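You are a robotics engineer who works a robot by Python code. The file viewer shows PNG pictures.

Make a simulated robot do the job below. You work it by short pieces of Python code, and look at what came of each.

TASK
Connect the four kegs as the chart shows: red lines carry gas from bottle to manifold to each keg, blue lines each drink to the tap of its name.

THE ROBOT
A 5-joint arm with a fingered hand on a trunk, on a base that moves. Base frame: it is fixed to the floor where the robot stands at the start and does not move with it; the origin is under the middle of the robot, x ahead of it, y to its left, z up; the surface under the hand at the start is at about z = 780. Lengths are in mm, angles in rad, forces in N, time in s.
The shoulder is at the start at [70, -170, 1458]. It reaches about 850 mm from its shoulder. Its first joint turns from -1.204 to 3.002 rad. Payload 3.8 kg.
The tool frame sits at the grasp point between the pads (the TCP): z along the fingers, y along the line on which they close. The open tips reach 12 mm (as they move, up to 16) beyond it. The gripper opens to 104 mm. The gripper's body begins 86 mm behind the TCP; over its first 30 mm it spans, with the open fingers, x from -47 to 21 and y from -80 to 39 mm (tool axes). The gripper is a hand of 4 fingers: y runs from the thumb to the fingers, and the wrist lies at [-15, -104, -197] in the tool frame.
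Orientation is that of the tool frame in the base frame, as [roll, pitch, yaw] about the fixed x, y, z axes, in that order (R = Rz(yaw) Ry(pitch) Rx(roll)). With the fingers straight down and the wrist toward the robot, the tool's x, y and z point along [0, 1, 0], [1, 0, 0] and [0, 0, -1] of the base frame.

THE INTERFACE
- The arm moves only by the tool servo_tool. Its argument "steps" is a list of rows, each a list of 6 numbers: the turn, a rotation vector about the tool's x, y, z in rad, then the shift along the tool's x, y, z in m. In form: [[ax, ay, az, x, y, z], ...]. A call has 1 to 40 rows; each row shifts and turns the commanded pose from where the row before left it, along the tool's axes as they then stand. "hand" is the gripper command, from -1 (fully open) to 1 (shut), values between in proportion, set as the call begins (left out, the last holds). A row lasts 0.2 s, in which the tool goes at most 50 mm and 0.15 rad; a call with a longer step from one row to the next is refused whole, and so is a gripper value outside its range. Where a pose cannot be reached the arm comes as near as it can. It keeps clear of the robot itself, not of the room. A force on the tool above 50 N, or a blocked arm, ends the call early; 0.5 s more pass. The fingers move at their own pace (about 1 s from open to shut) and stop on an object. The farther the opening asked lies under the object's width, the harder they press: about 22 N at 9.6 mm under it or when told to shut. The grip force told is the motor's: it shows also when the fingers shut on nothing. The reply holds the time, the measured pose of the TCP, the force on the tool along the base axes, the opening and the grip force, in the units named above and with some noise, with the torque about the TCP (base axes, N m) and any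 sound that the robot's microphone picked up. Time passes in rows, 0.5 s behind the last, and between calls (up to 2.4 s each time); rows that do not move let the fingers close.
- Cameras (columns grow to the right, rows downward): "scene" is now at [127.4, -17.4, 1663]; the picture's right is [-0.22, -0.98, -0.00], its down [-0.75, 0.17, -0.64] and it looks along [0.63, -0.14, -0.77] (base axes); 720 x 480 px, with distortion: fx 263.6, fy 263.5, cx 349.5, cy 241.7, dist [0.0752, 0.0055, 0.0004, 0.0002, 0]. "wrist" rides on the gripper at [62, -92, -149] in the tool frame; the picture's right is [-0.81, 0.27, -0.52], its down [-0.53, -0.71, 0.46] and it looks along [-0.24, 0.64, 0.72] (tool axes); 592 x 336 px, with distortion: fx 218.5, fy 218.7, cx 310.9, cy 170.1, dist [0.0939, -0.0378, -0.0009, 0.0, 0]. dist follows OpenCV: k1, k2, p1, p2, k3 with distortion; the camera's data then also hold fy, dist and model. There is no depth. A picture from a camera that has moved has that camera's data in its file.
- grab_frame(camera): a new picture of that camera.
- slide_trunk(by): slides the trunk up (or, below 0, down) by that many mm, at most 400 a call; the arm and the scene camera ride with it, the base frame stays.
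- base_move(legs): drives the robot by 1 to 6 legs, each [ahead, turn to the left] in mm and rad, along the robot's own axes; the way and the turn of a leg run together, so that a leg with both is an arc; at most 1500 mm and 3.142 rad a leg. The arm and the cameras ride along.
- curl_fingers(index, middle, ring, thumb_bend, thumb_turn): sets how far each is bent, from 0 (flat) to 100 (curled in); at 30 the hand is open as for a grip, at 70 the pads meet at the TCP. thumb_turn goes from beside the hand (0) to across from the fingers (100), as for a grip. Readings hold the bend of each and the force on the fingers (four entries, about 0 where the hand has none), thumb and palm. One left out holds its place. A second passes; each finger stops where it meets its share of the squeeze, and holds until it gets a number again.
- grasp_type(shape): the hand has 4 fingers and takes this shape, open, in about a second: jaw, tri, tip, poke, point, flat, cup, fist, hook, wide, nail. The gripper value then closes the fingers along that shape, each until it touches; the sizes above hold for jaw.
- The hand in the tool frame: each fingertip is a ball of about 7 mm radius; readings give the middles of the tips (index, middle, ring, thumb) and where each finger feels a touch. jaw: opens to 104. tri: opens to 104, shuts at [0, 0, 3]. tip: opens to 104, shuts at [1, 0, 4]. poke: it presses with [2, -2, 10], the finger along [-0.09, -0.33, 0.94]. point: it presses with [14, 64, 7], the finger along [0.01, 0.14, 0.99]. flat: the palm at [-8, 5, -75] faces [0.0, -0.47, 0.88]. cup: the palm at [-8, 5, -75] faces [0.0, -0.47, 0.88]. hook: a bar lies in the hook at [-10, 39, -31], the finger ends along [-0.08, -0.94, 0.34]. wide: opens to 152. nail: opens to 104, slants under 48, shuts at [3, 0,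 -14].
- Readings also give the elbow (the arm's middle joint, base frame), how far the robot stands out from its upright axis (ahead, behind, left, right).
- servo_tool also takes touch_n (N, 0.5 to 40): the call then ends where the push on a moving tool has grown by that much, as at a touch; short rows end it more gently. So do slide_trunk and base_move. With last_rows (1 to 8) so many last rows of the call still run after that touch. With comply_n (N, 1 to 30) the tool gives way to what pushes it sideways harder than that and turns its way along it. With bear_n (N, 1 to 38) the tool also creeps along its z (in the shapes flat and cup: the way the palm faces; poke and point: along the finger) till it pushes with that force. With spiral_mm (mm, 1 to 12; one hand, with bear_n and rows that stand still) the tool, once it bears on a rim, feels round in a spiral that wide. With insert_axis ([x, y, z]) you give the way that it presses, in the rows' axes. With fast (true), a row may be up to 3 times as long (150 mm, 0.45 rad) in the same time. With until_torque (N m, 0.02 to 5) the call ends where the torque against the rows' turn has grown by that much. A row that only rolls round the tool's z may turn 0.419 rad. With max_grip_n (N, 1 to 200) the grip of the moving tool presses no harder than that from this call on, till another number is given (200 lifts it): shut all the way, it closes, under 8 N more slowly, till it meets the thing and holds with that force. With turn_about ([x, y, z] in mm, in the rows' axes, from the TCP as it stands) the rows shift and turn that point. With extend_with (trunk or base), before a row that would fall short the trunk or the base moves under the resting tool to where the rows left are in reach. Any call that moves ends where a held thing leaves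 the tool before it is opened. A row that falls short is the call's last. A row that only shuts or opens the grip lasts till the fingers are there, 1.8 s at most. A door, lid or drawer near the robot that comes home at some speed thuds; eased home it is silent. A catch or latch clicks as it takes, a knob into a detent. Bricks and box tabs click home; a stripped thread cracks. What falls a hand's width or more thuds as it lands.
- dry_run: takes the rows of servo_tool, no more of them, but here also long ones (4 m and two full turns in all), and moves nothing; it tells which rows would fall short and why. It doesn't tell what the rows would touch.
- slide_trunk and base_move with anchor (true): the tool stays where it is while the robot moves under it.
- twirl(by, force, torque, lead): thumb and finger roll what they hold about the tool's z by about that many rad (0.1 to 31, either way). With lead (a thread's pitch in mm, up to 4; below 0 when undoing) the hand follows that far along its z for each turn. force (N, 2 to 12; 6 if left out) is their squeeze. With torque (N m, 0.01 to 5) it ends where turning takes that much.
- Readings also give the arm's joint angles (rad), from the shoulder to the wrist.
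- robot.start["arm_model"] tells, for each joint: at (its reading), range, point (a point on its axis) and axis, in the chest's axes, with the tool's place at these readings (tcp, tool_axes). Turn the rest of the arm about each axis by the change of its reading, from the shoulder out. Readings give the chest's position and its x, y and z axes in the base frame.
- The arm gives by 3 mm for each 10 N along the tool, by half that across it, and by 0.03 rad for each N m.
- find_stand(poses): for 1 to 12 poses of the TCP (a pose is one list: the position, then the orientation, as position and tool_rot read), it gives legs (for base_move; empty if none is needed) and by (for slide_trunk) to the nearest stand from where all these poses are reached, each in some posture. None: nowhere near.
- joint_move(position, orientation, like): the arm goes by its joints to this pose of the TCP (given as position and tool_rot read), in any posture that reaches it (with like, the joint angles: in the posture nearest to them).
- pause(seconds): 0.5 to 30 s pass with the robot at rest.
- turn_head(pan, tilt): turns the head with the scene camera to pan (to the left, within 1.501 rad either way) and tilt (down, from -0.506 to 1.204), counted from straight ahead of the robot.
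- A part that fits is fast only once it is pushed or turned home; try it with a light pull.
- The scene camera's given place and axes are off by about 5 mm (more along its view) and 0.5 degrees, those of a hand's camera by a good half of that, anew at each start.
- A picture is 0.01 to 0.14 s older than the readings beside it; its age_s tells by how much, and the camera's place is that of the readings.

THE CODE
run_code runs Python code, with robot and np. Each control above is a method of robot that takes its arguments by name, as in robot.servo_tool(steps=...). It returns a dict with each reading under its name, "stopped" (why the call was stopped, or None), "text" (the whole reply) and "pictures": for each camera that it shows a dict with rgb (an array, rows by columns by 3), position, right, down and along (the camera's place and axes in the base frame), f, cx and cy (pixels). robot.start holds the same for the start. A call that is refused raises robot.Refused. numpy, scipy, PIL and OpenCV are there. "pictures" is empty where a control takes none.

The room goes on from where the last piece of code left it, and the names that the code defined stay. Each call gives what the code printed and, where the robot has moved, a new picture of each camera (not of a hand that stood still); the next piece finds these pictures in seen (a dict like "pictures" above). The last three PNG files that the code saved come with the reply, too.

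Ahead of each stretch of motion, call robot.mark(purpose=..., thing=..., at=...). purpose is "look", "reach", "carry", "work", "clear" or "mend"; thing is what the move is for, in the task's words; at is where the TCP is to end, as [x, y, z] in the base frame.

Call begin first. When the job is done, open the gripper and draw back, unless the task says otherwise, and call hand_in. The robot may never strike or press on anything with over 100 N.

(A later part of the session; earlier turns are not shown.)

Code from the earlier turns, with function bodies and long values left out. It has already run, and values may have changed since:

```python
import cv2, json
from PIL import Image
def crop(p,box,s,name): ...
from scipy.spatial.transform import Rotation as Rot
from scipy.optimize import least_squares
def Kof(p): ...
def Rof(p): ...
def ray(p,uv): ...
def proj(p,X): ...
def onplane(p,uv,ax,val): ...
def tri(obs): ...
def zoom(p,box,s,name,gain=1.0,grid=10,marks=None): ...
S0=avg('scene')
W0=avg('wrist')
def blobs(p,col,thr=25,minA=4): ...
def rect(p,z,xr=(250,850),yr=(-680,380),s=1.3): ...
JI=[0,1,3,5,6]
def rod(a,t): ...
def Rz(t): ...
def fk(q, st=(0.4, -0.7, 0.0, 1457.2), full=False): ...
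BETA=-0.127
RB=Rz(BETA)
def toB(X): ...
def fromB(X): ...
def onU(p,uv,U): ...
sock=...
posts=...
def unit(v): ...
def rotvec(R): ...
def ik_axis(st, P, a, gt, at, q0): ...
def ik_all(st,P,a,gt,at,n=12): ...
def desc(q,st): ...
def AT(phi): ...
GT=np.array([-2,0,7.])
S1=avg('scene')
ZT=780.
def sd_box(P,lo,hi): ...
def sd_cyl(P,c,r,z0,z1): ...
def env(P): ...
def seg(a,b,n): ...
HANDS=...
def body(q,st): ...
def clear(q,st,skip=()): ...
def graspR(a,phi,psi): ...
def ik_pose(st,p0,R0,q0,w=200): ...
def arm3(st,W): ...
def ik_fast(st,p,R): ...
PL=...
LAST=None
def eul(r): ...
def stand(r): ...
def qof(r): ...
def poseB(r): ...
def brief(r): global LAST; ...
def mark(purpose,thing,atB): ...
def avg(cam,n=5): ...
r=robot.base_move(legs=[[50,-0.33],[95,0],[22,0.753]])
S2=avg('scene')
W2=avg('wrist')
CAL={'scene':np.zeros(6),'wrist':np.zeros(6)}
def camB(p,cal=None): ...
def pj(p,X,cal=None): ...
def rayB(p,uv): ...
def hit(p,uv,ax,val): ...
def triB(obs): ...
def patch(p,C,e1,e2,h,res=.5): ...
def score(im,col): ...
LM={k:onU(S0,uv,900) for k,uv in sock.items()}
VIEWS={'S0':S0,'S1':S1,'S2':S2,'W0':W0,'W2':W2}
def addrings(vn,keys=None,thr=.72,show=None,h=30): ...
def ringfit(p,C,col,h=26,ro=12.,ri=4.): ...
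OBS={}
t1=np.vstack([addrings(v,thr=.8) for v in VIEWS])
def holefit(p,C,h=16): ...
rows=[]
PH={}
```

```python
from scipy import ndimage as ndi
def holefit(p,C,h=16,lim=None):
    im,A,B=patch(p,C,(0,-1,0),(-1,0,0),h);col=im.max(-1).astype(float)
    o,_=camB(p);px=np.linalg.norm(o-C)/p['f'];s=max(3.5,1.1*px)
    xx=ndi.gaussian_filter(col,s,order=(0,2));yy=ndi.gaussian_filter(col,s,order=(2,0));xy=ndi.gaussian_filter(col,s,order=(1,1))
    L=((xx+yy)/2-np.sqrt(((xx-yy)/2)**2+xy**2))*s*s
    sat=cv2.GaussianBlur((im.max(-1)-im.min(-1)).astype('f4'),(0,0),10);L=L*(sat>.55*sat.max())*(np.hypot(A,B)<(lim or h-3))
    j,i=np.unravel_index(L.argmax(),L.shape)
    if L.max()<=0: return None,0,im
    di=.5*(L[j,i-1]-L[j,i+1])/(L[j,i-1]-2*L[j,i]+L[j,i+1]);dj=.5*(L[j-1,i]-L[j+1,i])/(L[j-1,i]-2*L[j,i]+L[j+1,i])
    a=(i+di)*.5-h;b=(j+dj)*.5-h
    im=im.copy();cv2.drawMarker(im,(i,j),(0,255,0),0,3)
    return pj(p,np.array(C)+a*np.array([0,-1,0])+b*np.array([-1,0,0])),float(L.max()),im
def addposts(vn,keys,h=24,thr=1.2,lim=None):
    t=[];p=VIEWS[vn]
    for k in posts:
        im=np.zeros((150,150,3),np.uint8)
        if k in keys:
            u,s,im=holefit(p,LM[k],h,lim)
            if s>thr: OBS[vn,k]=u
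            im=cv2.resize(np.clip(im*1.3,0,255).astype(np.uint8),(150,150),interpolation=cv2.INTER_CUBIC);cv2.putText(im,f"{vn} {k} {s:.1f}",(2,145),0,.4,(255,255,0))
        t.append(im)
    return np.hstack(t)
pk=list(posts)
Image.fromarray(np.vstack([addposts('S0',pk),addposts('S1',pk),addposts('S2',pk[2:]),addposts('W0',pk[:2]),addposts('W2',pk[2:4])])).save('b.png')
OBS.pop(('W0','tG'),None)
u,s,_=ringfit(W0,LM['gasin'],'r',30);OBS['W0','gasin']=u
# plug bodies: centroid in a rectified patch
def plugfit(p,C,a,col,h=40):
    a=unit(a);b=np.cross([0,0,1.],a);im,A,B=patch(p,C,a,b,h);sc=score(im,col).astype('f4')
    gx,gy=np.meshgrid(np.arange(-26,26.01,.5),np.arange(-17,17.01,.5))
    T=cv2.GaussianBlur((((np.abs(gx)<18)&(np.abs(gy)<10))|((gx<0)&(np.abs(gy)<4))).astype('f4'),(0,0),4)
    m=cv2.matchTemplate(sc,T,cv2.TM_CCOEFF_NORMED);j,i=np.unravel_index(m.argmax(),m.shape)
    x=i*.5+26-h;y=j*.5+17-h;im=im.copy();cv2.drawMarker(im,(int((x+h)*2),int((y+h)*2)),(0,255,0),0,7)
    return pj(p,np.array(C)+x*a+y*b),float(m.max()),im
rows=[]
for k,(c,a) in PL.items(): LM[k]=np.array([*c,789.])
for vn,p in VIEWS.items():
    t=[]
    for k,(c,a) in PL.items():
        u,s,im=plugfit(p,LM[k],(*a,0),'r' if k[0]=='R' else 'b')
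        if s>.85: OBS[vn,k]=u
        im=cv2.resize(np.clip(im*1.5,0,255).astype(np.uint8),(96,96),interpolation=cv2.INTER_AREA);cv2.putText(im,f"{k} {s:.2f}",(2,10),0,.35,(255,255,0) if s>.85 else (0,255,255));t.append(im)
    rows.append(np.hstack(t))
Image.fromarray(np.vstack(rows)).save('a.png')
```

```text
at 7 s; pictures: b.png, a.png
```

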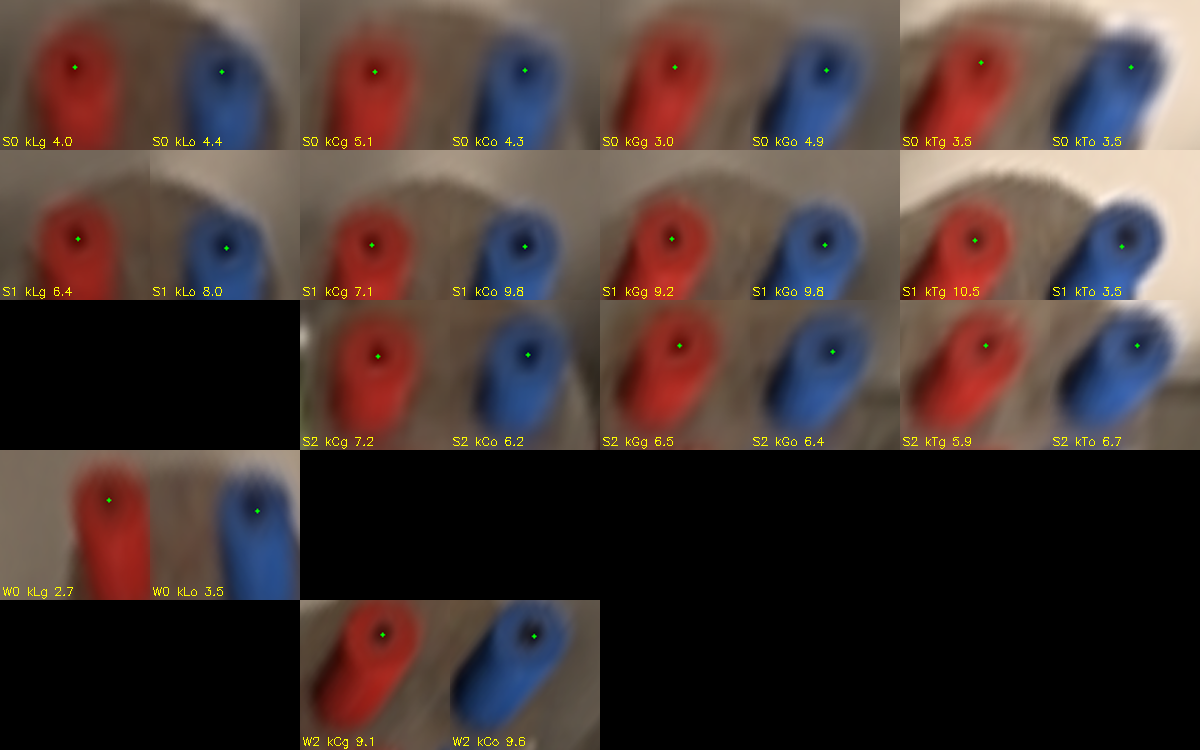

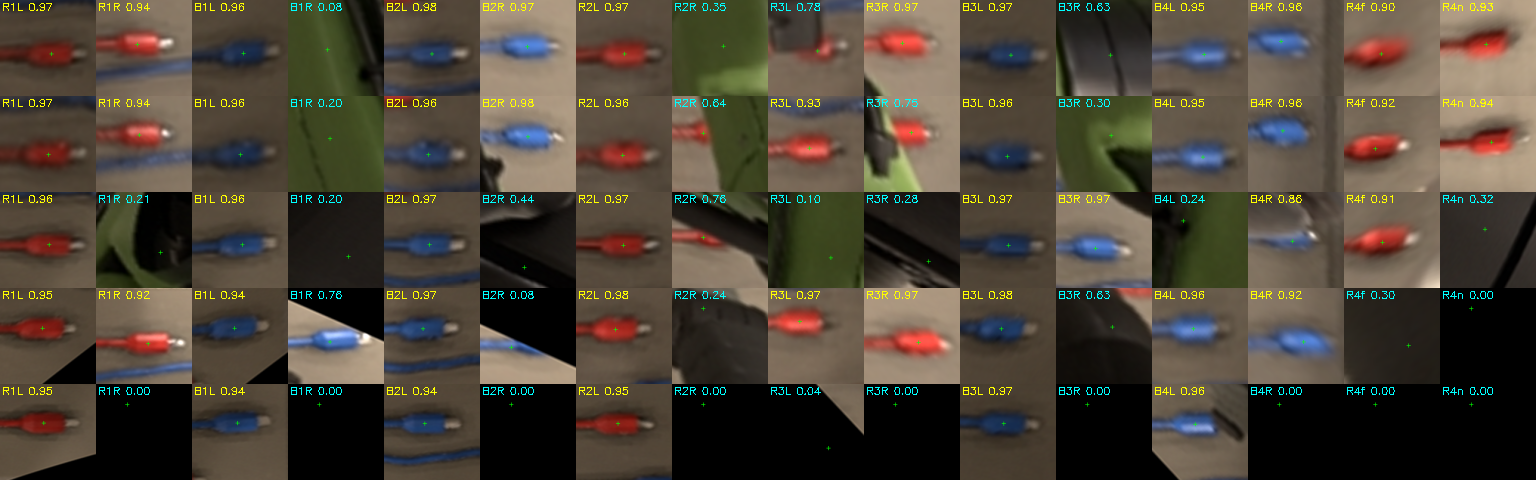

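```python
for k in[('S2','B4R'),('S1','kTo'),('W0','kLo')]: OBS.pop(k,None)
GRP={'S0':0,'S1':0,'W0':0,'S2':1,'W2':1}   # base stand index of each view
def BA(verbose=True,sb=1.0,sh=.001):
    keys=sorted({k for _,k in OBS});vns=sorted({v for v,_ in OBS});gs=sorted({GRP[v] for v in vns})
    byv={v:[k for k in keys if (v,k) in OBS] for v in vns};ki={k:i for i,k in enumerate(keys)}
    n0=12;n1=n0+3*len(keys);n2=n1+3*len(gs);n3=n2+6*len(vns)
    x0=np.r_[CAL['scene'],CAL['wrist'],np.concatenate([LM[k] for k in keys]),np.zeros(n3-n1)]
    gb=[k for k in keys if k[0]=='g'];tb=[k for k in keys if k[0]=='t'];kp=[k for k in keys if k[0]=='k'];pp=[k for k in keys if k[0] in 'RB']
    def f(x,det=False):
        cal={'scene':x[:6],'wrist':x[6:12]};L=x[n0:n1].reshape(-1,3);G=x[n1:n2].reshape(-1,3);Vv=x[n2:].reshape(-1,6);res=[];d={}
        for iv,v in enumerate(vns):
            p=VIEWS[v];X=L[[ki[k] for k in byv[v]]];g=G[gs.index(GRP[v])];c=toB(p['position'])*[1,1,0]
            X=(X-c-[g[0],g[1],0])@Rz(g[2])+c
            e=pj(p,X,cal[p['cam']]+Vv[iv])-np.array([OBS[v,k] for k in byv[v]]);d[v]=e
            w=np.array([.45 if k[0] in 'RB' else .22 if k[0]!='k' else .3 for k in byv[v]])[:,None];res.append((e/w).ravel())
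        if det: return d,G,Vv
        res+= [x[:3]/.007,x[3:6]/5,x[6:9]/.0045,x[9:12]/3,(G/[sb,sb,sh]).ravel(),(Vv/[.0004,.0004,.0004,.3,.3,.3]).ravel(),((L-x0[n0:n1].reshape(-1,3))/200).ravel()]
        for grp,s in((gb,.2),(tb,.2),(kp,.3),(pp,1.)):
            if grp: z=L[[ki[k] for k in grp],2];res.append((z-z.mean())/s)
        if pp: res.append([(L[[ki[k] for k in pp],2].mean()-PLZ[0])/PLZ[1]])
        B=L[[ki[k] for k in gb+tb]];co=np.polyfit(B[:,1],B[:,0],1);res.append((B[:,0]-np.polyval(co,B[:,1]))/.4)
        return np.concatenate(res)
    r=least_squares(f,x0,loss='soft_l1',f_scale=2,x_scale='jac',max_nfev=40);x=r.x
    CAL['scene'],CAL['wrist']=x[:6].copy(),x[6:12].copy()
    for k in keys: LM[k]=x[n0+3*ki[k]:n0+3*ki[k]+3].copy()
    sd=np.sqrt(np.diag(np.linalg.pinv(r.jac.T@r.jac)));d,G,Vv=f(x,True)
    if verbose:
        print('cal',np.degrees(x[:3]),x[3:6],np.degrees(x[6:9]),x[9:12]);print('sd ',np.degrees(sd[:3]),sd[3:6],np.degrees(sd[6:9]),sd[9:12]);print('G',G.round(4).tolist())
        print({v:round(float(np.sqrt((e**2).mean())),2) for v,e in d.items()})
        for k in keys:
            if verbose>1 or k[0] not in 'RB': print(k,LM[k].round(1),sd[n0+3*ki[k]:n0+3*ki[k]+3].round(1))
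    return d,byv
PLZ=(790,3)
d,byv=BA(2)
```

```text
cal [0.366 0.417 0.145] [ 1.076 -0.55  -3.111] [-0.024 -0.316  0.121] [ 1.038  2.218 -2.807]
sd  [0.091 0.097 0.125] [1.858 1.789 2.155] [0.131 0.133 0.119] [1.595 1.969 1.912]
G [[0.1137, -0.159, -0.0001], [-0.1244, 0.1678, 0.0001]]
{'S0': 0.11, 'S1': 0.1, 'S2': 0.12, 'W0': 0.12, 'W2': 0.15}
B1L [455.4 295.  788.7] [2.4 2.5 2.8]
B2L [473.9 124.5 788.4] [2.2 2.  2.8]
B2R [ 471.3 -469.   788.5] [2.1 2.3 2.9]
B3L [612.4 256.2 788.6] [2.7 2.5 2.9]
B3R [ 636.1 -336.7  788.5] [2.7 2.4 2.9]
B4L [676.  -97.  788.4] [2.6 2.  2.9]
B4R [ 669.6 -690.6  788.5] [2.8 3.2 2.9]
R1L [406.  240.2 788.5] [2.2 2.3 2.8]
R1R [ 405.  -132.7  788.4] [1.8 1.7 2.9]
R2L [527.   94.3 788.3] [2.3 2.  2.9]
R3L [ 587.9 -109.8  788.5] [2.5 2.  2.9]
R3R [ 580.7 -482.1  788.5] [2.5 2.6 2.9]
R4f [ 839.3 -648.1  788.6] [3.4 3.2 2.9]
R4n [ 467.4 -611.8  788.5] [2.1 2.7 2.9]
bot [ 880.6  258.3 1090.8] [4.2 2.9 2.9]
gC [ 920.9 -166.3 1081.6] [3.6 2.3 2.8]
gG [ 920.1 -337.2 1081.6] [3.6 2.5 2.8]
gL [ 921.6    4.2 1081.6] [3.7 2.4 2.8]
gT [ 919.8 -507.8 1081.7] [3.7 2.9 2.8]
gasin [ 921.9  103.7 1081.6] [3.8 2.6 2.8]
kCg [ 821.1 -142.2  991.4] [3.2 2.2 2.7]
kCo [ 820.3 -194.7  991.4] [3.2 2.2 2.7]
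kGg [ 823.3 -307.7  991.3] [3.3 2.4 2.8]
kGo [ 822.4 -360.   991.3] [3.2 2.5 2.8]
kLg [811.1  26.4 991.3] [3.5 2.3 2.8]
kLo [811.  -25.4 991.4] [3.5 2.3 2.8]
kTg [ 821.3 -454.7  991.3] [3.3 2.7 2.8]
kTo [ 820.3 -506.3  991.3] [3.3 2.8 2.8]
tC [ 921.6    3.8 1201.7] [3.7 2.5 2.5]
tG [ 919.5 -507.5 1201.7] [3.7 2.9 2.5]
tL [ 920.1 -337.3 1201.7] [3.6 2.5 2.5]
tT [ 920.8 -166.7 1201.7] [3.6 2.4 2.5]
at 7 s; pictures: none, as the robot has not moved
```

```python
for nm,p,uv,z in [('R5 tip',W2,(313.3,186),789),('R5 front',W2,(315,189.5),789),('R5 body',W2,(317.5,193.5),789),('R5tipS0',S0,(308,232),789),('R5tipS1',S1,(426.5,141.5),789),('wall',W2,(298,152),780),('wall',W2,(311,172),780),('wall',W2,(324,190),780),('wall',W2,(365,255),780),('wall',S2,(545,281),780),('wall',S2,(305,273),780),('lwall',W2,(240,135),780),('lwall',W2,(270,126),780),('lwall',S2,(213,473),780),('edge',S2,(300,477),780),('botfoot',W2,(273,156),780),('kegL',W2,(281,232),780),('kegC',W2,(320,290),780)]:
    print(nm,hit(p,uv,2,z).round(1))
def circ(c,r,z): t=np.linspace(0,2*np.pi,40);return np.c_[c[0]+r*np.cos(t),c[1]+r*np.sin(t),np.full(40,z)]
def over(p,box,s,name,curves,gain=1.4,grid=20):
    im=zoom(p,box,s,None,gain,grid)
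    for c in curves:
        uv=(pj(p,np.atleast_2d(c))-np.array(box[:2],int)+.5)*s
        if (np.abs(uv)>5000).any(): continue
        if len(uv)==1: cv2.drawMarker(im,tuple(uv[0].round().astype(int).tolist()),(0,255,0),0,9,1)
        else: cv2.polylines(im,[uv.round().astype(np.int32)],False,(0,255,0),1,cv2.LINE_AA)
    if name: Image.fromarray(im).save(name)
    return im
KEGS={k:tuple(((LM['k'+k+'g']+LM['k'+k+'o'])/2)[:2]-[8,0]) for k in 'LCGT'}
cs=[circ(c,65,780) for c in KEGS.values()]+[circ(c,46,971) for c in KEGS.values()]+[circ((925,258),36,780),circ((925,258),36,1000)]
over(W2,(230,40,470,330),3.5,'a.png',cs);over(S0,(230,150,500,280),5,'b.png',cs)
```

```text
R5 tip [939.5 102.2 789. ]
R5 front [937.3  90.  789. ]
R5 body [936.7  75.3 789. ]
R5tipS0 [940.2 101.6 789. ]
R5tipS1 [932.3 103.5 789. ]
wall [975.1 227.5 780. ]
wall [973.2 146.6 780. ]
wall [976.5  73.5 780. ]
wall [ 966.5 -159.9  780. ]
wall [ 971.2 -753.4  780. ]
wall [971.2 217.4 780. ]
lwall [821.3 341.6 780. ]
lwall [936.1 345.9 780. ]
lwall [358.5 343.5 780. ]
edge [352.4 130.1 780. ]
botfoot [878.9 245.8 780. ]
kegL [766.7  44.1 780. ]
kegC [ 774.9 -127.   780. ]
at 7 s; pictures: a.png, b.png
```

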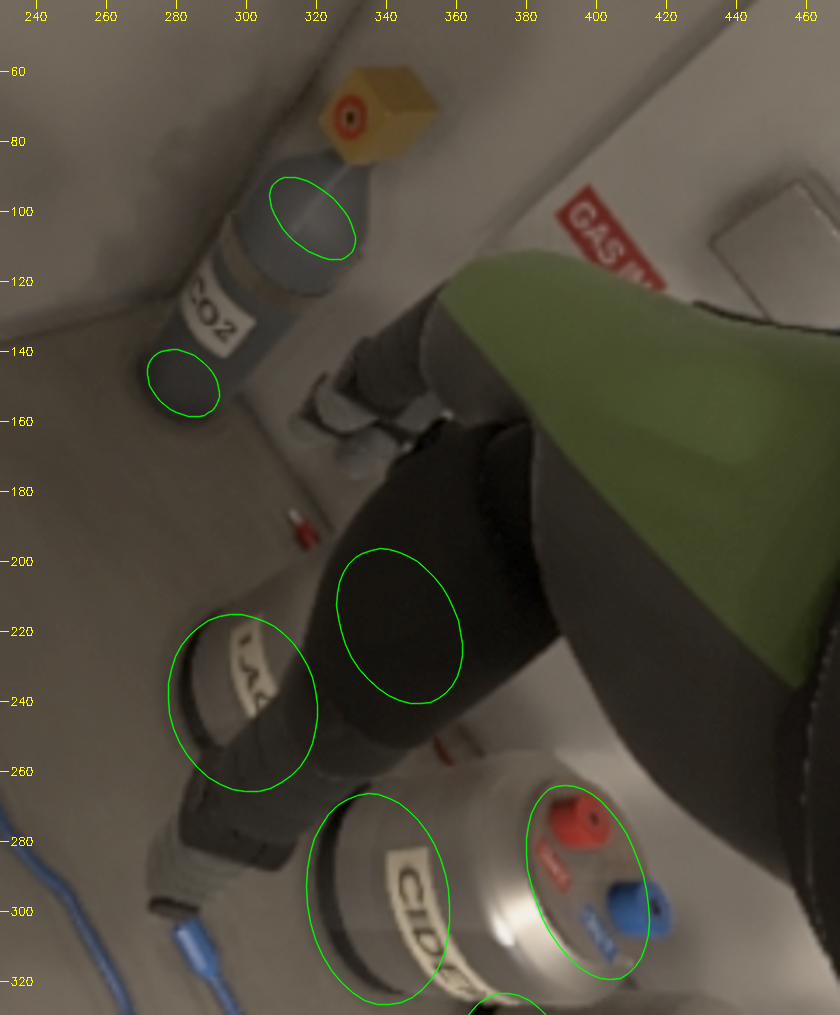

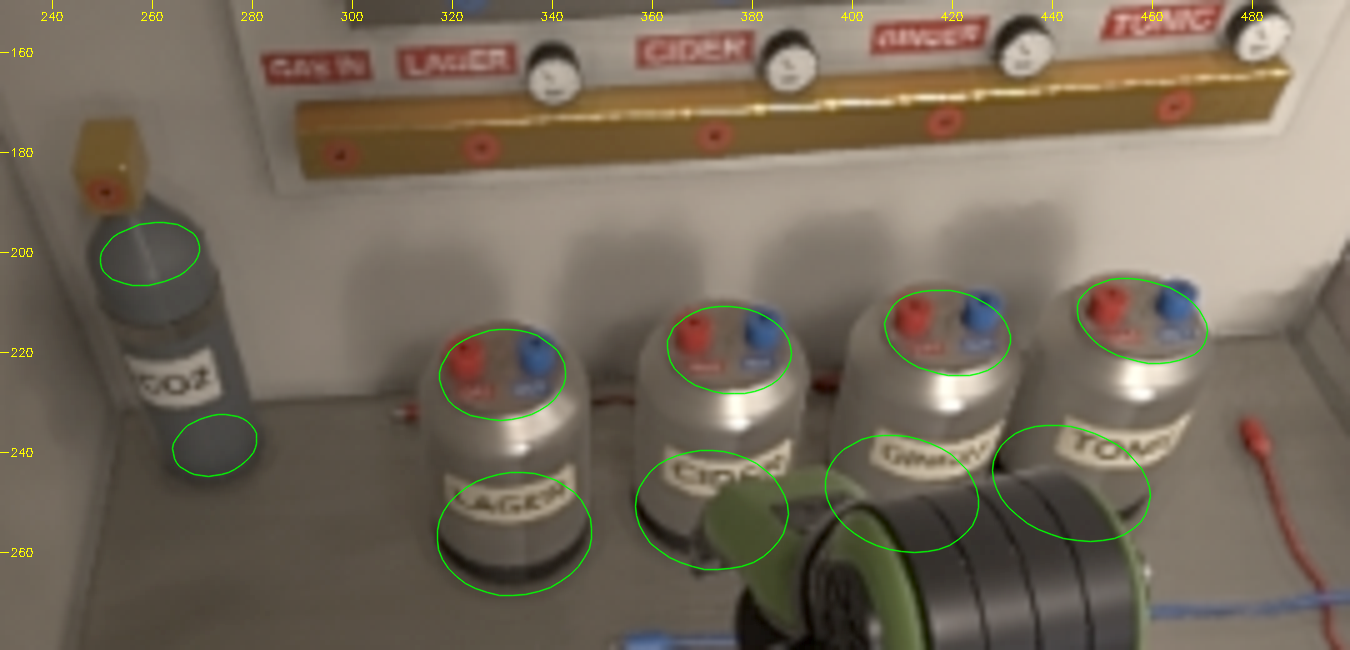

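```python
UF=921.;UW=971.;VL=343.
KEGS={k:tuple(((LM['k'+k+'g']+LM['k'+k+'o'])/2)[:2]) for k in 'LCGT'}
def env(P):
    D={'table':sd_box(P,(352,-730,740),(972,356,ZT)),'wall':UW-P[:,0],'lwall':VL-P[:,1],'counter':sd_box(P,(340,-3000,0),(972,-745,905)),
       'board':sd_box(P,(UW-12,-630,1010),(UW,165,1298)),'gasbar':sd_box(P,(UF,-590,1059),(UW,134,1104)),'tapbar':sd_box(P,(UF,-610,1179),(UW,88,1224)),
       'bottle':np.minimum(sd_cyl(P,(922,258),43,780,1040),sd_box(P,(880,241,1040),(935,276,1110))),
       'tubes':np.min([sd_box(P,(UF+15,v-6,1224),(UW,v+6,1285)) for v in(-76,-246,-417,-588)],0),
       'gauges':np.min([sd_box(P,(UF,v-20,1104),(UW,v+20,1148)) for v in(-47,-218,-388,-559)],0)}
    for k,c in KEGS.items(): D['keg'+k]=np.minimum(sd_cyl(P,c,65,780,945),np.minimum(sd_cyl(P,c,50,780,971),sd_box(P,(c[0]-12,c[1]-38,900),(c[0]+12,c[1]+38,992))))
    return D
st0=stand(LAST);res=[]
for al in(.54,.7,.85,1.0,1.15):
  best=[]
  for z in range(1100,1400,25):
    st=(st0[0],st0[1],al,z)
    for yaw in(-20,-10,0,10,20):
      for psi in(10,15,20):
        for phi in range(-45,5,3):
            a=Rz(np.radians(yaw))@[0,1,0];R=graspR(a,phi,-psi)
            p=np.array([931,78,796.])
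            for q,off in ik_fast(st,p,R):
                if abs(off)<1.5:
                    c=clear(q,st,('table','wall'));best.append((c[0],z,yaw,psi,phi,c,q,st))
  best.sort(key=lambda t:-t[0])
  print('heading',al,len(best))
  for b in best[:4]: print('  ',b[:6],desc(b[6],b[7]))
```

```text
heading 0.54 41
   (-49, 1100, 10, 10, 0, (-49, 'kegL', 9)) q[ 0.72  0.25  1.31 -1.25  0.27] y[0.97 0.18 0.17] z[ 0.16  0.04 -0.99] wr[799.  39. 972.] el[558. -76. 871.] cam[804. 119. 928.]
   (-49, 1125, 10, 10, 0, (-49, 'kegL', 9)) q[ 0.69  0.24  1.27 -1.18  0.28] y[0.97 0.19 0.17] z[ 0.16  0.05 -0.99] wr[799.  39. 972.] el[552. -77. 889.] cam[804. 120. 928.]
   (-52, 1125, 20, 10, -6, (-52, 'kegL', 9)) q[ 0.69  0.25  1.27 -1.16  0.1 ] y[0.93 0.32 0.18] z[ 0.21 -0.06 -0.98] wr[800.  36. 973.] el[553. -80. 890.] cam[798. 111. 919.]
   (-52, 1150, 20, 10, -6, (-52, 'kegL', 9)) q[ 0.67  0.24  1.22 -1.09  0.1 ] y[0.93 0.33 0.18] z[ 0.2  -0.05 -0.98] wr[800.  36. 973.] el[548. -80. 909.] cam[798. 111. 919.]
heading 0.7 55
   (-43, 1100, 10, 10, -6, (-43, 'kegL', 10)) q[ 0.61  0.45  1.43 -1.33  0.37] y[0.97 0.18 0.17] z[ 0.18 -0.07 -0.98] wr[795.  60. 973.] el[574. -86. 866.] cam[803. 134. 920.]
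   (-43, 1125, 10, 10, -6, (-43, 'kegL', 10)) q[ 0.58  0.43  1.39 -1.27  0.38] y[0.97 0.18 0.16] z[ 0.18 -0.06 -0.98] wr[795.  60. 973.] el[567. -87. 884.] cam[802. 135. 920.]
   (-45, 1125, 20, 10, -12, (-45, 'kegL', 10)) q[ 0.57  0.44  1.4  -1.23  0.21] y[0.93 0.33 0.18] z[ 0.24 -0.15 -0.96] wr[793.  56. 971.] el[566. -92. 882.] cam[794. 125. 910.]
   (-45, 1150, 20, 10, -12, (-45, 'kegL', 10)) q[ 0.54  0.43  1.35 -1.16  0.22] y[0.93 0.34 0.17] z[ 0.23 -0.14 -0.96] wr[793.  56. 971.] el[560. -92. 901.] cam[793. 125. 911.]
heading 0.85 85
   (-32, 1150, 10, 10, -12, (-32, 'kegL', 8)) q[ 0.43  0.61  1.42 -1.27  0.52] y[0.97 0.18 0.16] z[ 0.19 -0.16 -0.97] wr[792.  80. 971.] el[579. -99. 910.] cam[802. 149. 911.]
   (-32, 1175, 20, 10, -18, (-32, 'kegL', 8)) q[ 0.38  0.6   1.39 -1.15  0.37] y[0.92 0.35 0.16] z[ 0.25 -0.22 -0.94] wr[787.  75. 967.] el[ 569. -104.  926.] cam[788. 139. 901.]
   (-33, 1125, 0, 10, -6, (-33, 'kegL', 8)) q[ 0.47  0.63  1.45 -1.38  0.68] y[0.99 0.01 0.16] z[ 0.16 -0.09 -0.98] wr[794.  84. 973.] el[587. -95. 893.] cam[814. 156. 920.]
   (-34, 1100, 20, 10, -21, (-34, 'kegL', 8)) q[ 0.47  0.64  1.52 -1.36  0.3 ] y[0.92 0.34 0.17] z[ 0.27 -0.27 -0.92] wr[784.  85. 964.] el[588. -99. 870.] cam[788. 145. 895.]
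heading 1.0 117
   (-17, 1100, 20, 10, -30, (-17, 'kegL', 8)) q[ 0.29  0.84  1.57 -1.42  0.44] y[0.93 0.34 0.16] z[ 0.3  -0.41 -0.86] wr[776. 113. 953.] el[ 608. -109.  891.] cam[784. 162. 877.]
   (-18, 1175, -10, 10, -6, (-18, 'kegL', 7)) q[ 0.3   0.77  1.38 -1.38  1.02] y[ 0.97 -0.17  0.16] z[ 0.14 -0.13 -0.98] wr[797. 107. 973.] el[597. -95. 951.] cam[830. 175. 920.]
   (-19, 1100, 10, 15, -21, (-19, 'kegL', 8)) q[ 0.26  0.86  1.59 -1.43  0.69] y[0.96 0.17 0.24] z[ 0.28 -0.3  -0.91] wr[774. 108. 952.] el[ 608. -116.  893.] cam[792. 168. 885.]
   (-19, 1150, 10, 10, -21, (-19, 'kegL', 8)) q[ 0.28  0.79  1.45 -1.36  0.64] y[0.97 0.18 0.16] z[ 0.21 -0.31 -0.93] wr[787. 110. 964.] el[ 599. -101.  929.] cam[800. 169. 895.]
heading 1.15 165
   (3, 1250, -20, 10, -6, (3, 'kegL', 7)) q[ 0.17  0.82  1.15 -1.29  1.34] y[ 0.93 -0.34  0.16] z[ 0.12 -0.15 -0.98] wr[804. 130. 973.] el[ 603.  -64. 1027.] cam[849. 190. 919.]
   (2, 1225, -20, 10, -9, (2, 'kegL', 7)) q[ 0.19  0.85  1.19 -1.39  1.28] y[ 0.93 -0.34  0.17] z[ 0.1  -0.2  -0.97] wr[808. 140. 972.] el[ 609.  -61. 1010.] cam[852. 197. 915.]
   (2, 1225, -10, 10, -15, (2, 'kegL', 7)) q[ 0.17  0.85  1.21 -1.35  1.12] y[ 0.97 -0.17  0.16] z[ 0.11 -0.28 -0.96] wr[803. 138. 969.] el[ 607.  -66. 1009.] cam[836. 195. 906.]
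   (2, 1250, -10, 10, -12, (2, 'kegL', 7)) q[ 0.15  0.83  1.17 -1.25  1.17] y[ 0.97 -0.17  0.16] z[ 0.12 -0.23 -0.97] wr[801. 128. 971.] el[ 601.  -68. 1027.] cam[834. 189. 911.]
at 7 s; pictures: none, as the robot has not moved
```

```python
for al in(1.2,1.3,1.4,1.5):
  best=[]
  for z in range(1150,1400,25):
    st=(st0[0],st0[1],al,z)
    for yaw in(-20,-10,0,10):
      for psi in(15,):
        for phi in range(-45,5,2):
            a=Rz(np.radians(yaw))@[0,1,0];R=graspR(a,phi,-psi)
            p=np.array([931,78,796.])
            for q,off in ik_fast(st,p,R):
                if abs(off)<1.:
                    c=clear(q,st,('table','wall'));best.append((c[0],z,yaw,psi,phi,c,q,st))
  best.sort(key=lambda t:-t[0])
  print('heading',al,len(best))
  for b in best[:5]: print('  ',b[:6],desc(b[6],b[7]))
  for z in(1250,1400):
    st=(st0[0],st0[1],al,z)
    for nm,P,a in [('bot',LM['bot']-[24,0,0],(1,0,0)),('gasin',LM['gasin']-[24,0,0],(1,0,0))]:
        for q in ik_all(st,P,a,GT,AT(20),10): print('    ',z,nm,desc(q,st),clear(q,st))
```

```text
heading 1.2 41
   (2, 1225, -20, 15, -7, (2, 'kegL', 7)) q[ 0.05  0.91  1.26 -1.37  1.45] y[ 0.91 -0.33  0.25] z[ 0.19 -0.2  -0.96] wr[791. 138. 960.] el[ 612.  -75. 1018.] cam[840. 196. 908.]
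   (1, 1200, -20, 15, -11, (1, 'kegL', 7)) q[ 0.09  0.92  1.28 -1.48  1.37] y[ 0.91 -0.33  0.25] z[ 0.17 -0.26 -0.95] wr[796. 151. 959.] el[618. -67. 999.] cam[845. 204. 902.]
   (1, 1225, -10, 15, -13, (1, 'kegL', 7)) q[ 0.01  0.92  1.29 -1.32  1.3 ] y[ 0.95 -0.17  0.25] z[ 0.2  -0.26 -0.94] wr[787. 134. 958.] el[ 611.  -82. 1020.] cam[826. 192. 899.]
   (0, 1225, -20, 15, -5, (0, 'kegL', 7)) q[ 0.01  0.93  1.29 -1.35  1.5 ] y[ 0.9  -0.33  0.28] z[ 0.23 -0.18 -0.96] wr[789. 132. 960.] el[ 612.  -83. 1022.] cam[839. 191. 911.]
   (-2, 1175, -20, 15, -13, (-2, 'kegL', 7)) q[ 0.11  0.96  1.32 -1.55  1.32] y[ 0.9  -0.33  0.27] z[ 0.17 -0.31 -0.94] wr[799. 158. 958.] el[625. -67. 984.] cam[848. 208. 899.]
     1400 bot q[ 0.43  0.61  0.16  1.49 -2.13] y[ 0.    0.93 -0.37] z[0.34 0.35 0.87] wr[774.  92. 955.] el[ 581.   47. 1160.] cam[863. 111. 968.] (-14, 'kegL', 9)
     1400 gasin q[ 0.17  0.84  0.09  1.59 -2.  ] y[ 0.   0.8 -0.6] z[0.34 0.56 0.75] wr[816. -92. 993.] el[ 608.  -42. 1181.] cam[ 905.  -71. 1001.] (-23, 'kegL', 10)
heading 1.3 53
   (20, 1275, -20, 15, -11, (20, 'kegL', 8)) q[ 0.    0.89  1.05 -1.27  1.5 ] y[ 0.91 -0.33  0.24] z[ 0.16 -0.26 -0.95] wr[796. 151. 959.] el[ 609.  -37. 1062.] cam[845. 204. 902.]
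   (19, 1250, -20, 15, -15, (19, 'kegL', 7)) q[ 0.03  0.92  1.09 -1.38  1.43] y[ 0.91 -0.33  0.26] z[ 0.15 -0.33 -0.93] wr[801. 164. 957.] el[ 616.  -34. 1045.] cam[850. 212. 896.]
   (16, 1275, -20, 15, -9, (16, 'kegL', 8)) q[-0.03  0.91  1.08 -1.25  1.55] y[ 0.91 -0.33  0.27] z[ 0.19 -0.24 -0.95] wr[794. 145. 959.] el[ 610.  -46. 1065.] cam[843. 200. 905.]
   (15, 1200, -10, 15, -27, (15, 'kegL', 6)) q[ 0.02  0.98  1.21 -1.51  1.2 ] y[ 0.95 -0.17  0.25] z[ 0.14 -0.48 -0.86] wr[798. 179. 945.] el[ 627.  -39. 1012.] cam[838. 219. 873.]
   (15, 1250, -10, 15, -19, (15, 'kegL', 7)) q[-0.05  0.94  1.16 -1.31  1.35] y[ 0.95 -0.17  0.26] z[ 0.18 -0.36 -0.91] wr[792. 153. 954.] el[ 616.  -50. 1049.] cam[831. 204. 889.]
heading 1.4 48
   (31, 1275, -10, 15, -25, (31, 'bottle', 23)) q[-0.07  0.93  0.97 -1.28  1.36] y[ 0.95 -0.17  0.26] z[ 0.16 -0.46 -0.88] wr[797. 172. 948.] el[ 615.   -9. 1072.] cam[836. 216. 877.]
   (27, 1225, 0, 15, -37, (27, 'kegL', 7)) q[-0.14  1.01  1.14 -1.42  1.18] y[ 0.97 -0.    0.25] z[ 0.2  -0.6  -0.78] wr[787. 185. 930.] el[ 627.  -23. 1041.] cam[820. 217. 851.]
   (26, 1300, -10, 15, -19, (26, 'kegL', 8)) q[-0.11  0.92  0.95 -1.15  1.46] y[ 0.95 -0.17  0.26] z[ 0.19 -0.36 -0.91] wr[792. 153. 954.] el[ 610.  -18. 1092.] cam[832. 204. 889.]
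   (25, 1250, 0, 15, -33, (25, 'kegL', 7)) q[-0.15  0.98  1.1  -1.33  1.24] y[ 0.97 -0.01  0.25] z[ 0.2  -0.54 -0.82] wr[785. 173. 937.] el[ 621.  -26. 1058.] cam[818. 211. 860.]
   (24, 1200, 0, 15, -41, (24, 'kegL', 6)) q[-0.12  1.03  1.17 -1.51  1.12] y[ 0.97 -0.01  0.24] z[ 0.18 -0.65 -0.74] wr[789. 196. 922.] el[ 631.  -19. 1023.] cam[823. 223. 841.]
heading 1.5 43
   (42, 1275, 0, 15, -37, (42, 'kegL', 7)) q[-0.19  0.96  0.93 -1.27  1.28] y[ 0.97 -0.    0.25] z[ 0.2  -0.6  -0.77] wr[787. 185. 930.] el[ 615.   12. 1078.] cam[820. 217. 851.]
   (39, 1250, 0, 15, -41, (39, 'bottle', 23)) q[-0.19  0.99  0.98 -1.36  1.23] y[0.96 0.   0.26] z[ 0.2  -0.66 -0.73] wr[789. 196. 922.] el[ 622.   13. 1063.] cam[824. 222. 842.]
   (37, 1300, 0, 15, -31, (37, 'kegL', 11)) q[-0.22  0.94  0.9  -1.14  1.37] y[0.97 0.   0.26] z[ 0.22 -0.52 -0.83] wr[784. 167. 940.] el[ 611.    5. 1099.] cam[817. 208. 865.]
   (35, 1225, 0, 15, -45, (35, 'bottle', 23)) q[-0.19  1.02  1.01 -1.45  1.17] y[0.96 0.01 0.27] z[ 0.19 -0.71 -0.68] wr[791. 207. 914.] el[ 627.   15. 1046.] cam[827. 227. 832.]
   (34, 1325, -10, 15, -23, (34, 'bottle', 23)) q[-0.1   0.9   0.72 -1.06  1.47] y[ 0.95 -0.17  0.26] z[ 0.17 -0.43 -0.89] wr[795. 166. 950.] el[ 603.   29. 1111.] cam[835. 212. 881.]
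at 7 s; pictures: none, as the robot has not moved
```

```python
def rows_from(poses):
    rows=[]
    for (p0,R0),(p1,R1) in zip(poses[:-1],poses[1:]):
        rows.append([float(v) for v in np.r_[rotvec(R0.T@R1),R0.T@(p1-p0)/1000]])
    return rows
def resample(qs,st,vmax=40,wmax=.125,ease=True,jmax=.2):
    # qs: dense joint path -> list of q, spaced to respect the row limits, eased at both ends
    qs=np.array(qs);P=[fk(q,st) for q in qs]
    d=np.array([max(np.linalg.norm(b[0]-a[0])/vmax,np.linalg.norm(rotvec(a[1].T@b[1]))/wmax,np.abs(qb-qa).max()/jmax,1e-9) for a,b,qa,qb in zip(P[:-1],P[1:],qs[:-1],qs[1:])])
    s=np.r_[0,np.cumsum(d)];L=s[-1]
    if ease and L>2.5:
        n=int(np.ceil(L+1.2));w=np.ones(n);w[0]=.55;w[-2]=.7;w[-1]=.3
        if w.sum()<L: n+=1;w=np.ones(n);w[0]=.55;w[-2]=.7;w[-1]=.3
    else: w=np.ones(max(1,int(np.ceil(L))))
    t=np.r_[0,np.cumsum(w)]/w.sum()*L
    return np.array([np.interp(t,s,qs[:,i]) for i in range(5)]).T
def spline(qw,n=120):
    from scipy.interpolate import PchipInterpolator
    qw=np.array(qw);s=np.r_[0,np.cumsum(np.linalg.norm(np.diff(qw,axis=0)*[1,1,1,.6,.4],axis=1)+1e-6)]
    return PchipInterpolator(s,qw)(np.linspace(0,s[-1],n))
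def pathclear(qs,st,skip=()):
    return min((clear(q,st,skip)+(i,) for i,q in enumerate(qs)),key=lambda t:t[0])
def plan(qw,st=None,**k):
    st=st or stand(LAST);qs=resample(spline([qof(LAST)]+list(qw)),st,**k)
    return qs,rows_from([fk(q,st) for q in qs])
def run(rows,**k):
    for i in range(0,len(rows),40):
        r=robot.servo_tool(steps=rows[i:i+40],**k);brief(r)
        if r['stopped']: break
    return r
def ik_free(st,p,R,ax,q0,pt=np.zeros(3)):
    # reach point pt (tool) at p with orientation R, free only about the bench-frame axis ax
    ax=unit(ax);return ik_axis(st,np.array(p,float),ax,np.array(pt,float),R.T@ax,q0)
stG=(st0[0],st0[1],1.4,1275)
Rg=graspR(Rz(np.radians(-10))@[0,1,0],-25,-15)
qg,e=ik_free(stG,[931,78,796],Rg,Rg[:,1],np.array([-.07,.93,.97,-1.28,1.36]));print(e,desc(qg,stG))
qh,e=ik_free(stG,[835,130,890],Rg,Rg[:,1],qg);print(e,desc(qh,stG),clear(qh,stG),fk(qh,stG)[1][:,0])
qs,rows=plan([qh]);print(len(rows),pathclear(qs,st0),fk(qh,st0)[0])
print([clear(qh,(st0[0],st0[1],a,1458)) for a in np.linspace(.54,1.4,6)],[clear(qh,(st0[0],st0[1],1.4,z)) for z in (1400,1340,1275)])
print(robot.dry_run(steps=rows)['text'])
```

```text
1.0419304788190963e-11 q[-0.07  0.94  0.97 -1.28  1.36] y[ 0.95 -0.17  0.26] z[ 0.16 -0.46 -0.88] wr[797. 172. 948.] el[ 615.   -9. 1072.] cam[836. 216. 877.]
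2.330905770838597e-13 q[-0.08  0.97  1.5  -1.92  1.26] y[ 0.95 -0.17  0.26] z[ 0.11 -0.6  -0.8 ] wr[ 709.  253. 1028.] el[ 621.  -13. 1081.] cam[749. 283. 951.] (38, 'lwall', 23) [ 0.288  0.785 -0.548]
17 (49, 'self', 4, 0) [ 714.374 -429.553 1073.6  ]
[(115, 'kegT', 18), (95, 'gasbar', 16), (53, 'gauges', 16), (31, 'gasbar', 18), (28, 'gasbar', 18), (38, 'lwall', 23)] [(38, 'lwall', 23), (38, 'lwall', 23), (38, 'lwall', 23)]
every row is in reach
fingertips at the last pose, as now bent (base frame): [[681.0, -568.0, 1082.0], [667.0, -572.0, 1091.0], [655.0, -574.0, 1104.0], [631.0, -465.0, 1056.0]]
at 7 s; pictures: scene, wrist
```

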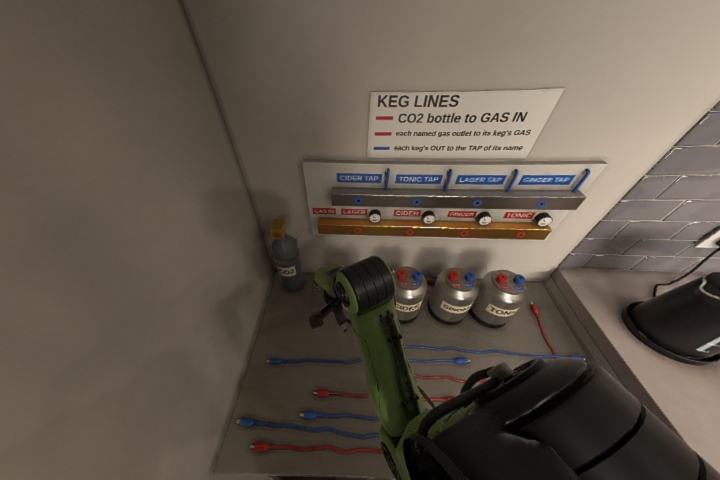

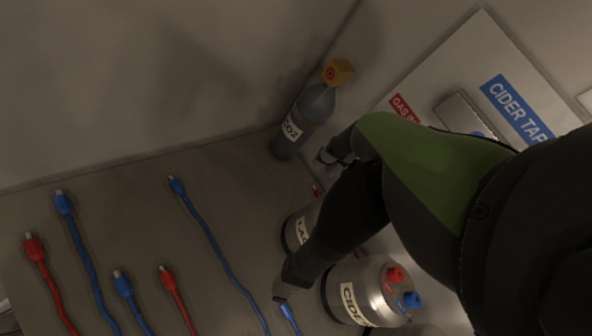

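```python
HANDS[0]=((-15,-104,-197),44);HP=np.array([h[0] for h in HANDS],float);HR=np.array([h[1] for h in HANDS]+[44,44],float)
def body(q,st):
    p,R,pts,ax=fk(q,st,True)
    ua=seg(pts[1],pts[2],6)[2:];fa=seg(pts[2],pts[3],7)[1:-1]
    return np.vstack([ua,fa,p+HP@R.T,pts[3]+20*ax[3],pts[3]-20*ax[3]]),np.r_[[55]*4,[48]*5,HR]
qh,e=ik_free(stG,[820,112,905],Rg,Rg[:,1],qg);print(desc(qh,stG))
cl=[clear(qh,(st0[0],st0[1],a,1458)) for a in np.linspace(.54,1.4,8)]+[clear(qh,(st0[0],st0[1],1.4,z)) for z in (1400,1340,1275)];print(cl)
qs,rows=plan([qh]);print(len(rows),pathclear(qs,st0))
if min(c[0] for c in cl[:8])>20:
    mark('reach','red line behind the kegs',fk(qh,(st0[0],st0[1],1.4,1458))[0])
    r=robot.grasp_type(shape='tip');print(r['bend'],r['fingertips'])
    r=run(rows,hand=0.1);print(r['bend'],r['fingertips'],r['stands out']);print(qh,fk(qof(r),stand(r))[0])
    S3=avg('scene');W3=avg('wrist')
    zoom(S3,(200,140,620,400),3,'a.png',1.3,20)
```

```text
q[-0.13  0.99  1.55 -1.99  1.24] y[ 0.95 -0.15  0.27] z[ 0.11 -0.65 -0.75] wr[ 700.  247. 1029.] el[ 623.  -22. 1086.] cam[739. 271. 949.]
[(131, 'kegG', 23), (112, 'kegG', 18), (91, 'gasbar', 16), (63, 'gauges', 16), (48, 'gasbar', 18), (39, 'gauges', 18), (43, 'gasbar', 18), (50, 'lwall', 23), (50, 'lwall', 23), (50, 'lwall', 23), (31, 'kegL', 20)]
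17 (51, 'self', 4, 0)
[31.0, 90.0, 92.0, 30.0, 97.0] [[-1.0, 58.0, 1.0], [-9.7, -2.7, -43.9], [-25.1, -7.6, -49.7], [0.8, -59.1, 2.5]]
t=12.1 stop=None P=[ 694.7 -432.1 1082. ] F=[-0.8 -0.2 -0.3] T=[ 0.01 -0.01  0.03] w=45.3 gf=0.0 q=[-0.133  0.986  1.552 -1.986  1.241] st=[ 163.801  -18.805    0.54  1456.6  ]
    ["joints allow a turn about the tool's z of: [0.0, 0.0]"]
[52.0, 93.0, 95.0, 53.0, 100.0] [[0.8, 29.7, 4.3], [-9.0, -4.0, -46.7], [-25.0, -7.1, -54.7], [0.2, -32.1, 3.6]] [413.0, 272.0, 309.0, 674.0]
[-0.134  0.988  1.55  -1.987  1.241] [ 695.904 -432.473 1080.55 ]
at 12 s; pictures: scene, wrist, a.png
```

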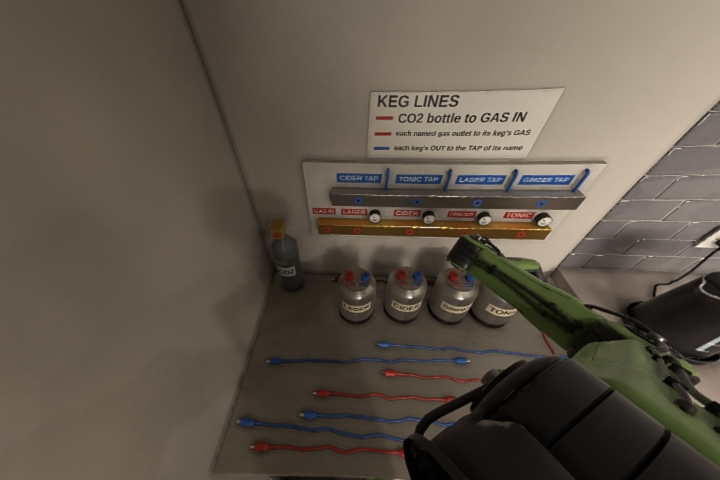

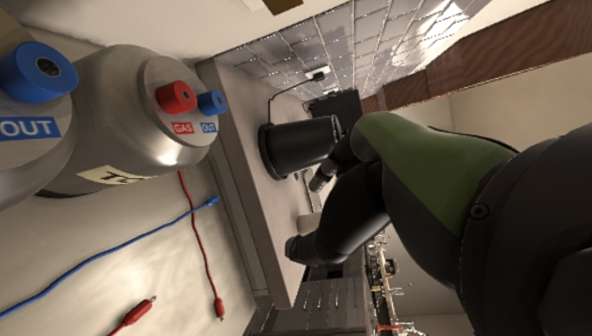

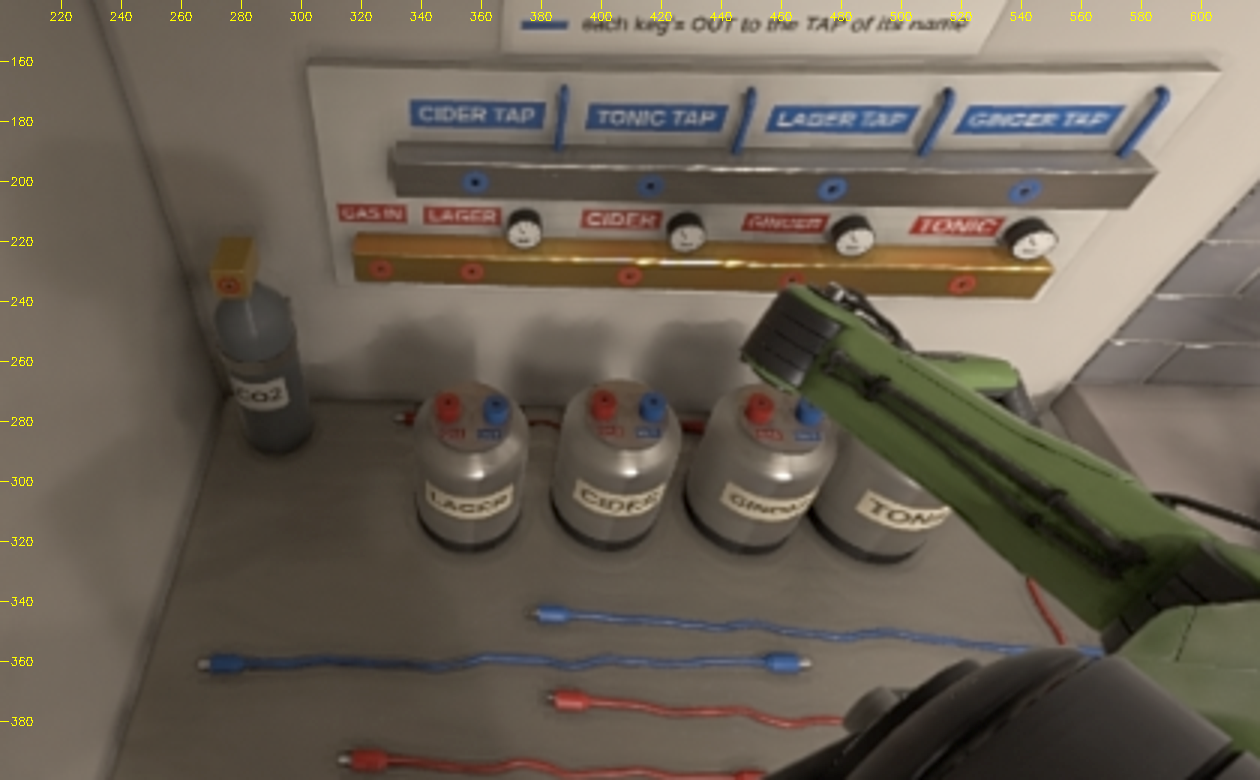

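```python
VIEWS['S3']=S3;VIEWS['W3']=W3;GRP['S3']=GRP['W3']=1
def topfit(p,C,col,h=26):
    # post top seen from near: match a dark disc in a coloured ring
    im,A,B=patch(p,C,(0,-1,0),(-1,0,0),h);ch=(im[...,0]-im[...,1] if col=='r' else im[...,2]-im[...,0]).astype('f4')
    o,_=camB(p);px=np.linalg.norm(o-C)/p['f']
    g=np.arange(-10,10.01,.5);r=np.hypot(*np.meshgrid(g,g));T=cv2.GaussianBlur((r>4.8).astype('f4'),(0,0),max(1,1.3*px))
    m=cv2.matchTemplate(ch,T,cv2.TM_CCOEFF_NORMED,mask=(r<9).astype('f4'));m[~np.isfinite(m)]=0;j,i=np.unravel_index(m.argmax(),m.shape)
    if not(0<i<m.shape[1]-1 and 0<j<m.shape[0]-1): return None,0,im
    di=.5*(m[j,i-1]-m[j,i+1])/(m[j,i-1]-2*m[j,i]+m[j,i+1]);dj=.5*(m[j-1,i]-m[j+1,i])/(m[j-1,i]-2*m[j,i]+m[j+1,i])
    a=(i+di)*.5+10-h;b=(j+dj)*.5+10-h
    im=im.copy();cv2.drawMarker(im,(int(round((a+h)*2)),int(round((b+h)*2))),(0,255,0),0,5)
    return pj(p,np.array(C)+a*np.array([0,-1,0])+b*np.array([-1,0,0])),float(m.max()),im
def addtops(vn,keys,thr=.8):
    t=[];p=VIEWS[vn]
    for k in posts:
        im=np.zeros((150,150,3),np.uint8)
        if k in keys:
            u,s,im=topfit(p,LM[k],'r' if k[2]=='g' else 'b')
            if s>thr: OBS[vn,k]=u
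            im=cv2.resize(np.clip(im*1.3,0,255).astype(np.uint8),(150,150),interpolation=cv2.INTER_CUBIC);cv2.putText(im,f"{vn} {k} {s:.2f}",(2,145),0,.4,(255,255,0))
        t.append(im)
    return np.hstack(t)
def addplugs(vn,keys,thr=.88):
    t=[];p=VIEWS[vn]
    for k in keys:
        u,s,im=plugfit(p,LM[k],(*PL[k][1],0),'r' if k[0]=='R' else 'b')
        if s>thr: OBS[vn,k]=u
        im=cv2.resize(np.clip(im*1.5,0,255).astype(np.uint8),(120,120),interpolation=cv2.INTER_AREA);cv2.putText(im,f"{k} {s:.2f}",(2,10),0,.35,(255,255,0) if s>thr else (0,255,255));t.append(im)
    return np.hstack(t)
def stack(ims,name):
    w=max(i.shape[1] for i in ims);Image.fromarray(np.vstack([np.pad(i,((0,0),(0,w-i.shape[1]),(0,0))) for i in ims])).save(name)
ims=[addtops('W3',['kGo','kTg','kTo']),addposts('S3',pk[:5],16),addrings('S3',[k for k in sock if k!='gG'],.8),addplugs('W3',['R3R','R4n','B4R']),addplugs('S3',['R1L','B1L','B2L','R2L','R3L','B3L','B3R','B4L'])]
stack(ims,'a.png');d,byv=BA(1)
r=robot.base_move(legs=[[0,0.86]]);brief(r)
r=robot.turn_head(pan=-1.25,tilt=0.75)
S4=avg('scene');W4=avg('wrist')
zoom(W4,(0,0,592,336),2.4,'b.png',1.3,20)
```

```text
cal [0.389 0.437 0.233] [ 1.269 -0.986 -3.292] [-0.095 -0.34   0.191] [ 2.211  1.327 -2.757]
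sd  [0.07  0.087 0.084] [1.604 1.672 1.881] [0.093 0.094 0.084] [1.276 1.585 0.764]
G [[-0.0342, 0.0486, -0.0001], [0.034, -0.0483, 0.0]]
{'S0': 0.13, 'S1': 0.13, 'S2': 0.12, 'S3': 0.1, 'W0': 0.15, 'W2': 0.16, 'W3': 0.3}
bot [ 882.6  258.  1090.9] [3.2 2.6 2. ]
gC [ 921.4 -167.2 1081.9] [2.7 1.7 1.6]
gG [ 920.3 -338.1 1081.9] [2.7 1.8 1.6]
gL [ 922.6    3.6 1081.9] [2.7 2.  1.6]
gT [ 919.6 -508.5 1082. ] [2.8 2.  1.6]
gasin [ 923.2  103.  1081.9] [2.7 2.1 1.6]
kCg [ 821.5 -142.8  991.8] [2.2 1.6 1.3]
kCo [ 820.7 -195.2  991.8] [2.3 1.5 1.3]
kGg [ 823.4 -308.2  991.7] [2.3 1.5 1.3]
kGo [ 822.7 -360.8  991.7] [2.2 1.4 1.3]
kLg [811.8  25.8 991.7] [2.3 1.9 1.3]
kLo [810.8 -25.9 991.8] [2.4 1.8 1.3]
kTg [ 820.1 -454.9  991.8] [2.3 1.7 1.3]
kTo [ 819.7 -506.4  991.7] [2.3 1.9 1.3]
tC [ 922.6    2.9 1202. ] [2.7 2.  1.5]
tG [ 919.2 -508.4 1201.9] [2.8 2.  1.5]
tL [ 920.3 -338.3 1201.9] [2.7 1.8 1.5]
tT [ 921.4 -167.7 1202. ] [2.7 1.7 1.5]
t=14.9 stop=None P=[ 827.   109.  1082.7] F=[ 1.3 -0.6 -0.7] T=[ 0.02  0.01 -0.04] w=45.3 gf=0.0 q=[-0.134  0.988  1.553 -1.988  1.241] st=[ 164.111  -18.866    1.391 1456.6  ]
at 16 s; pictures: scene, wrist, a.png, b.png
```

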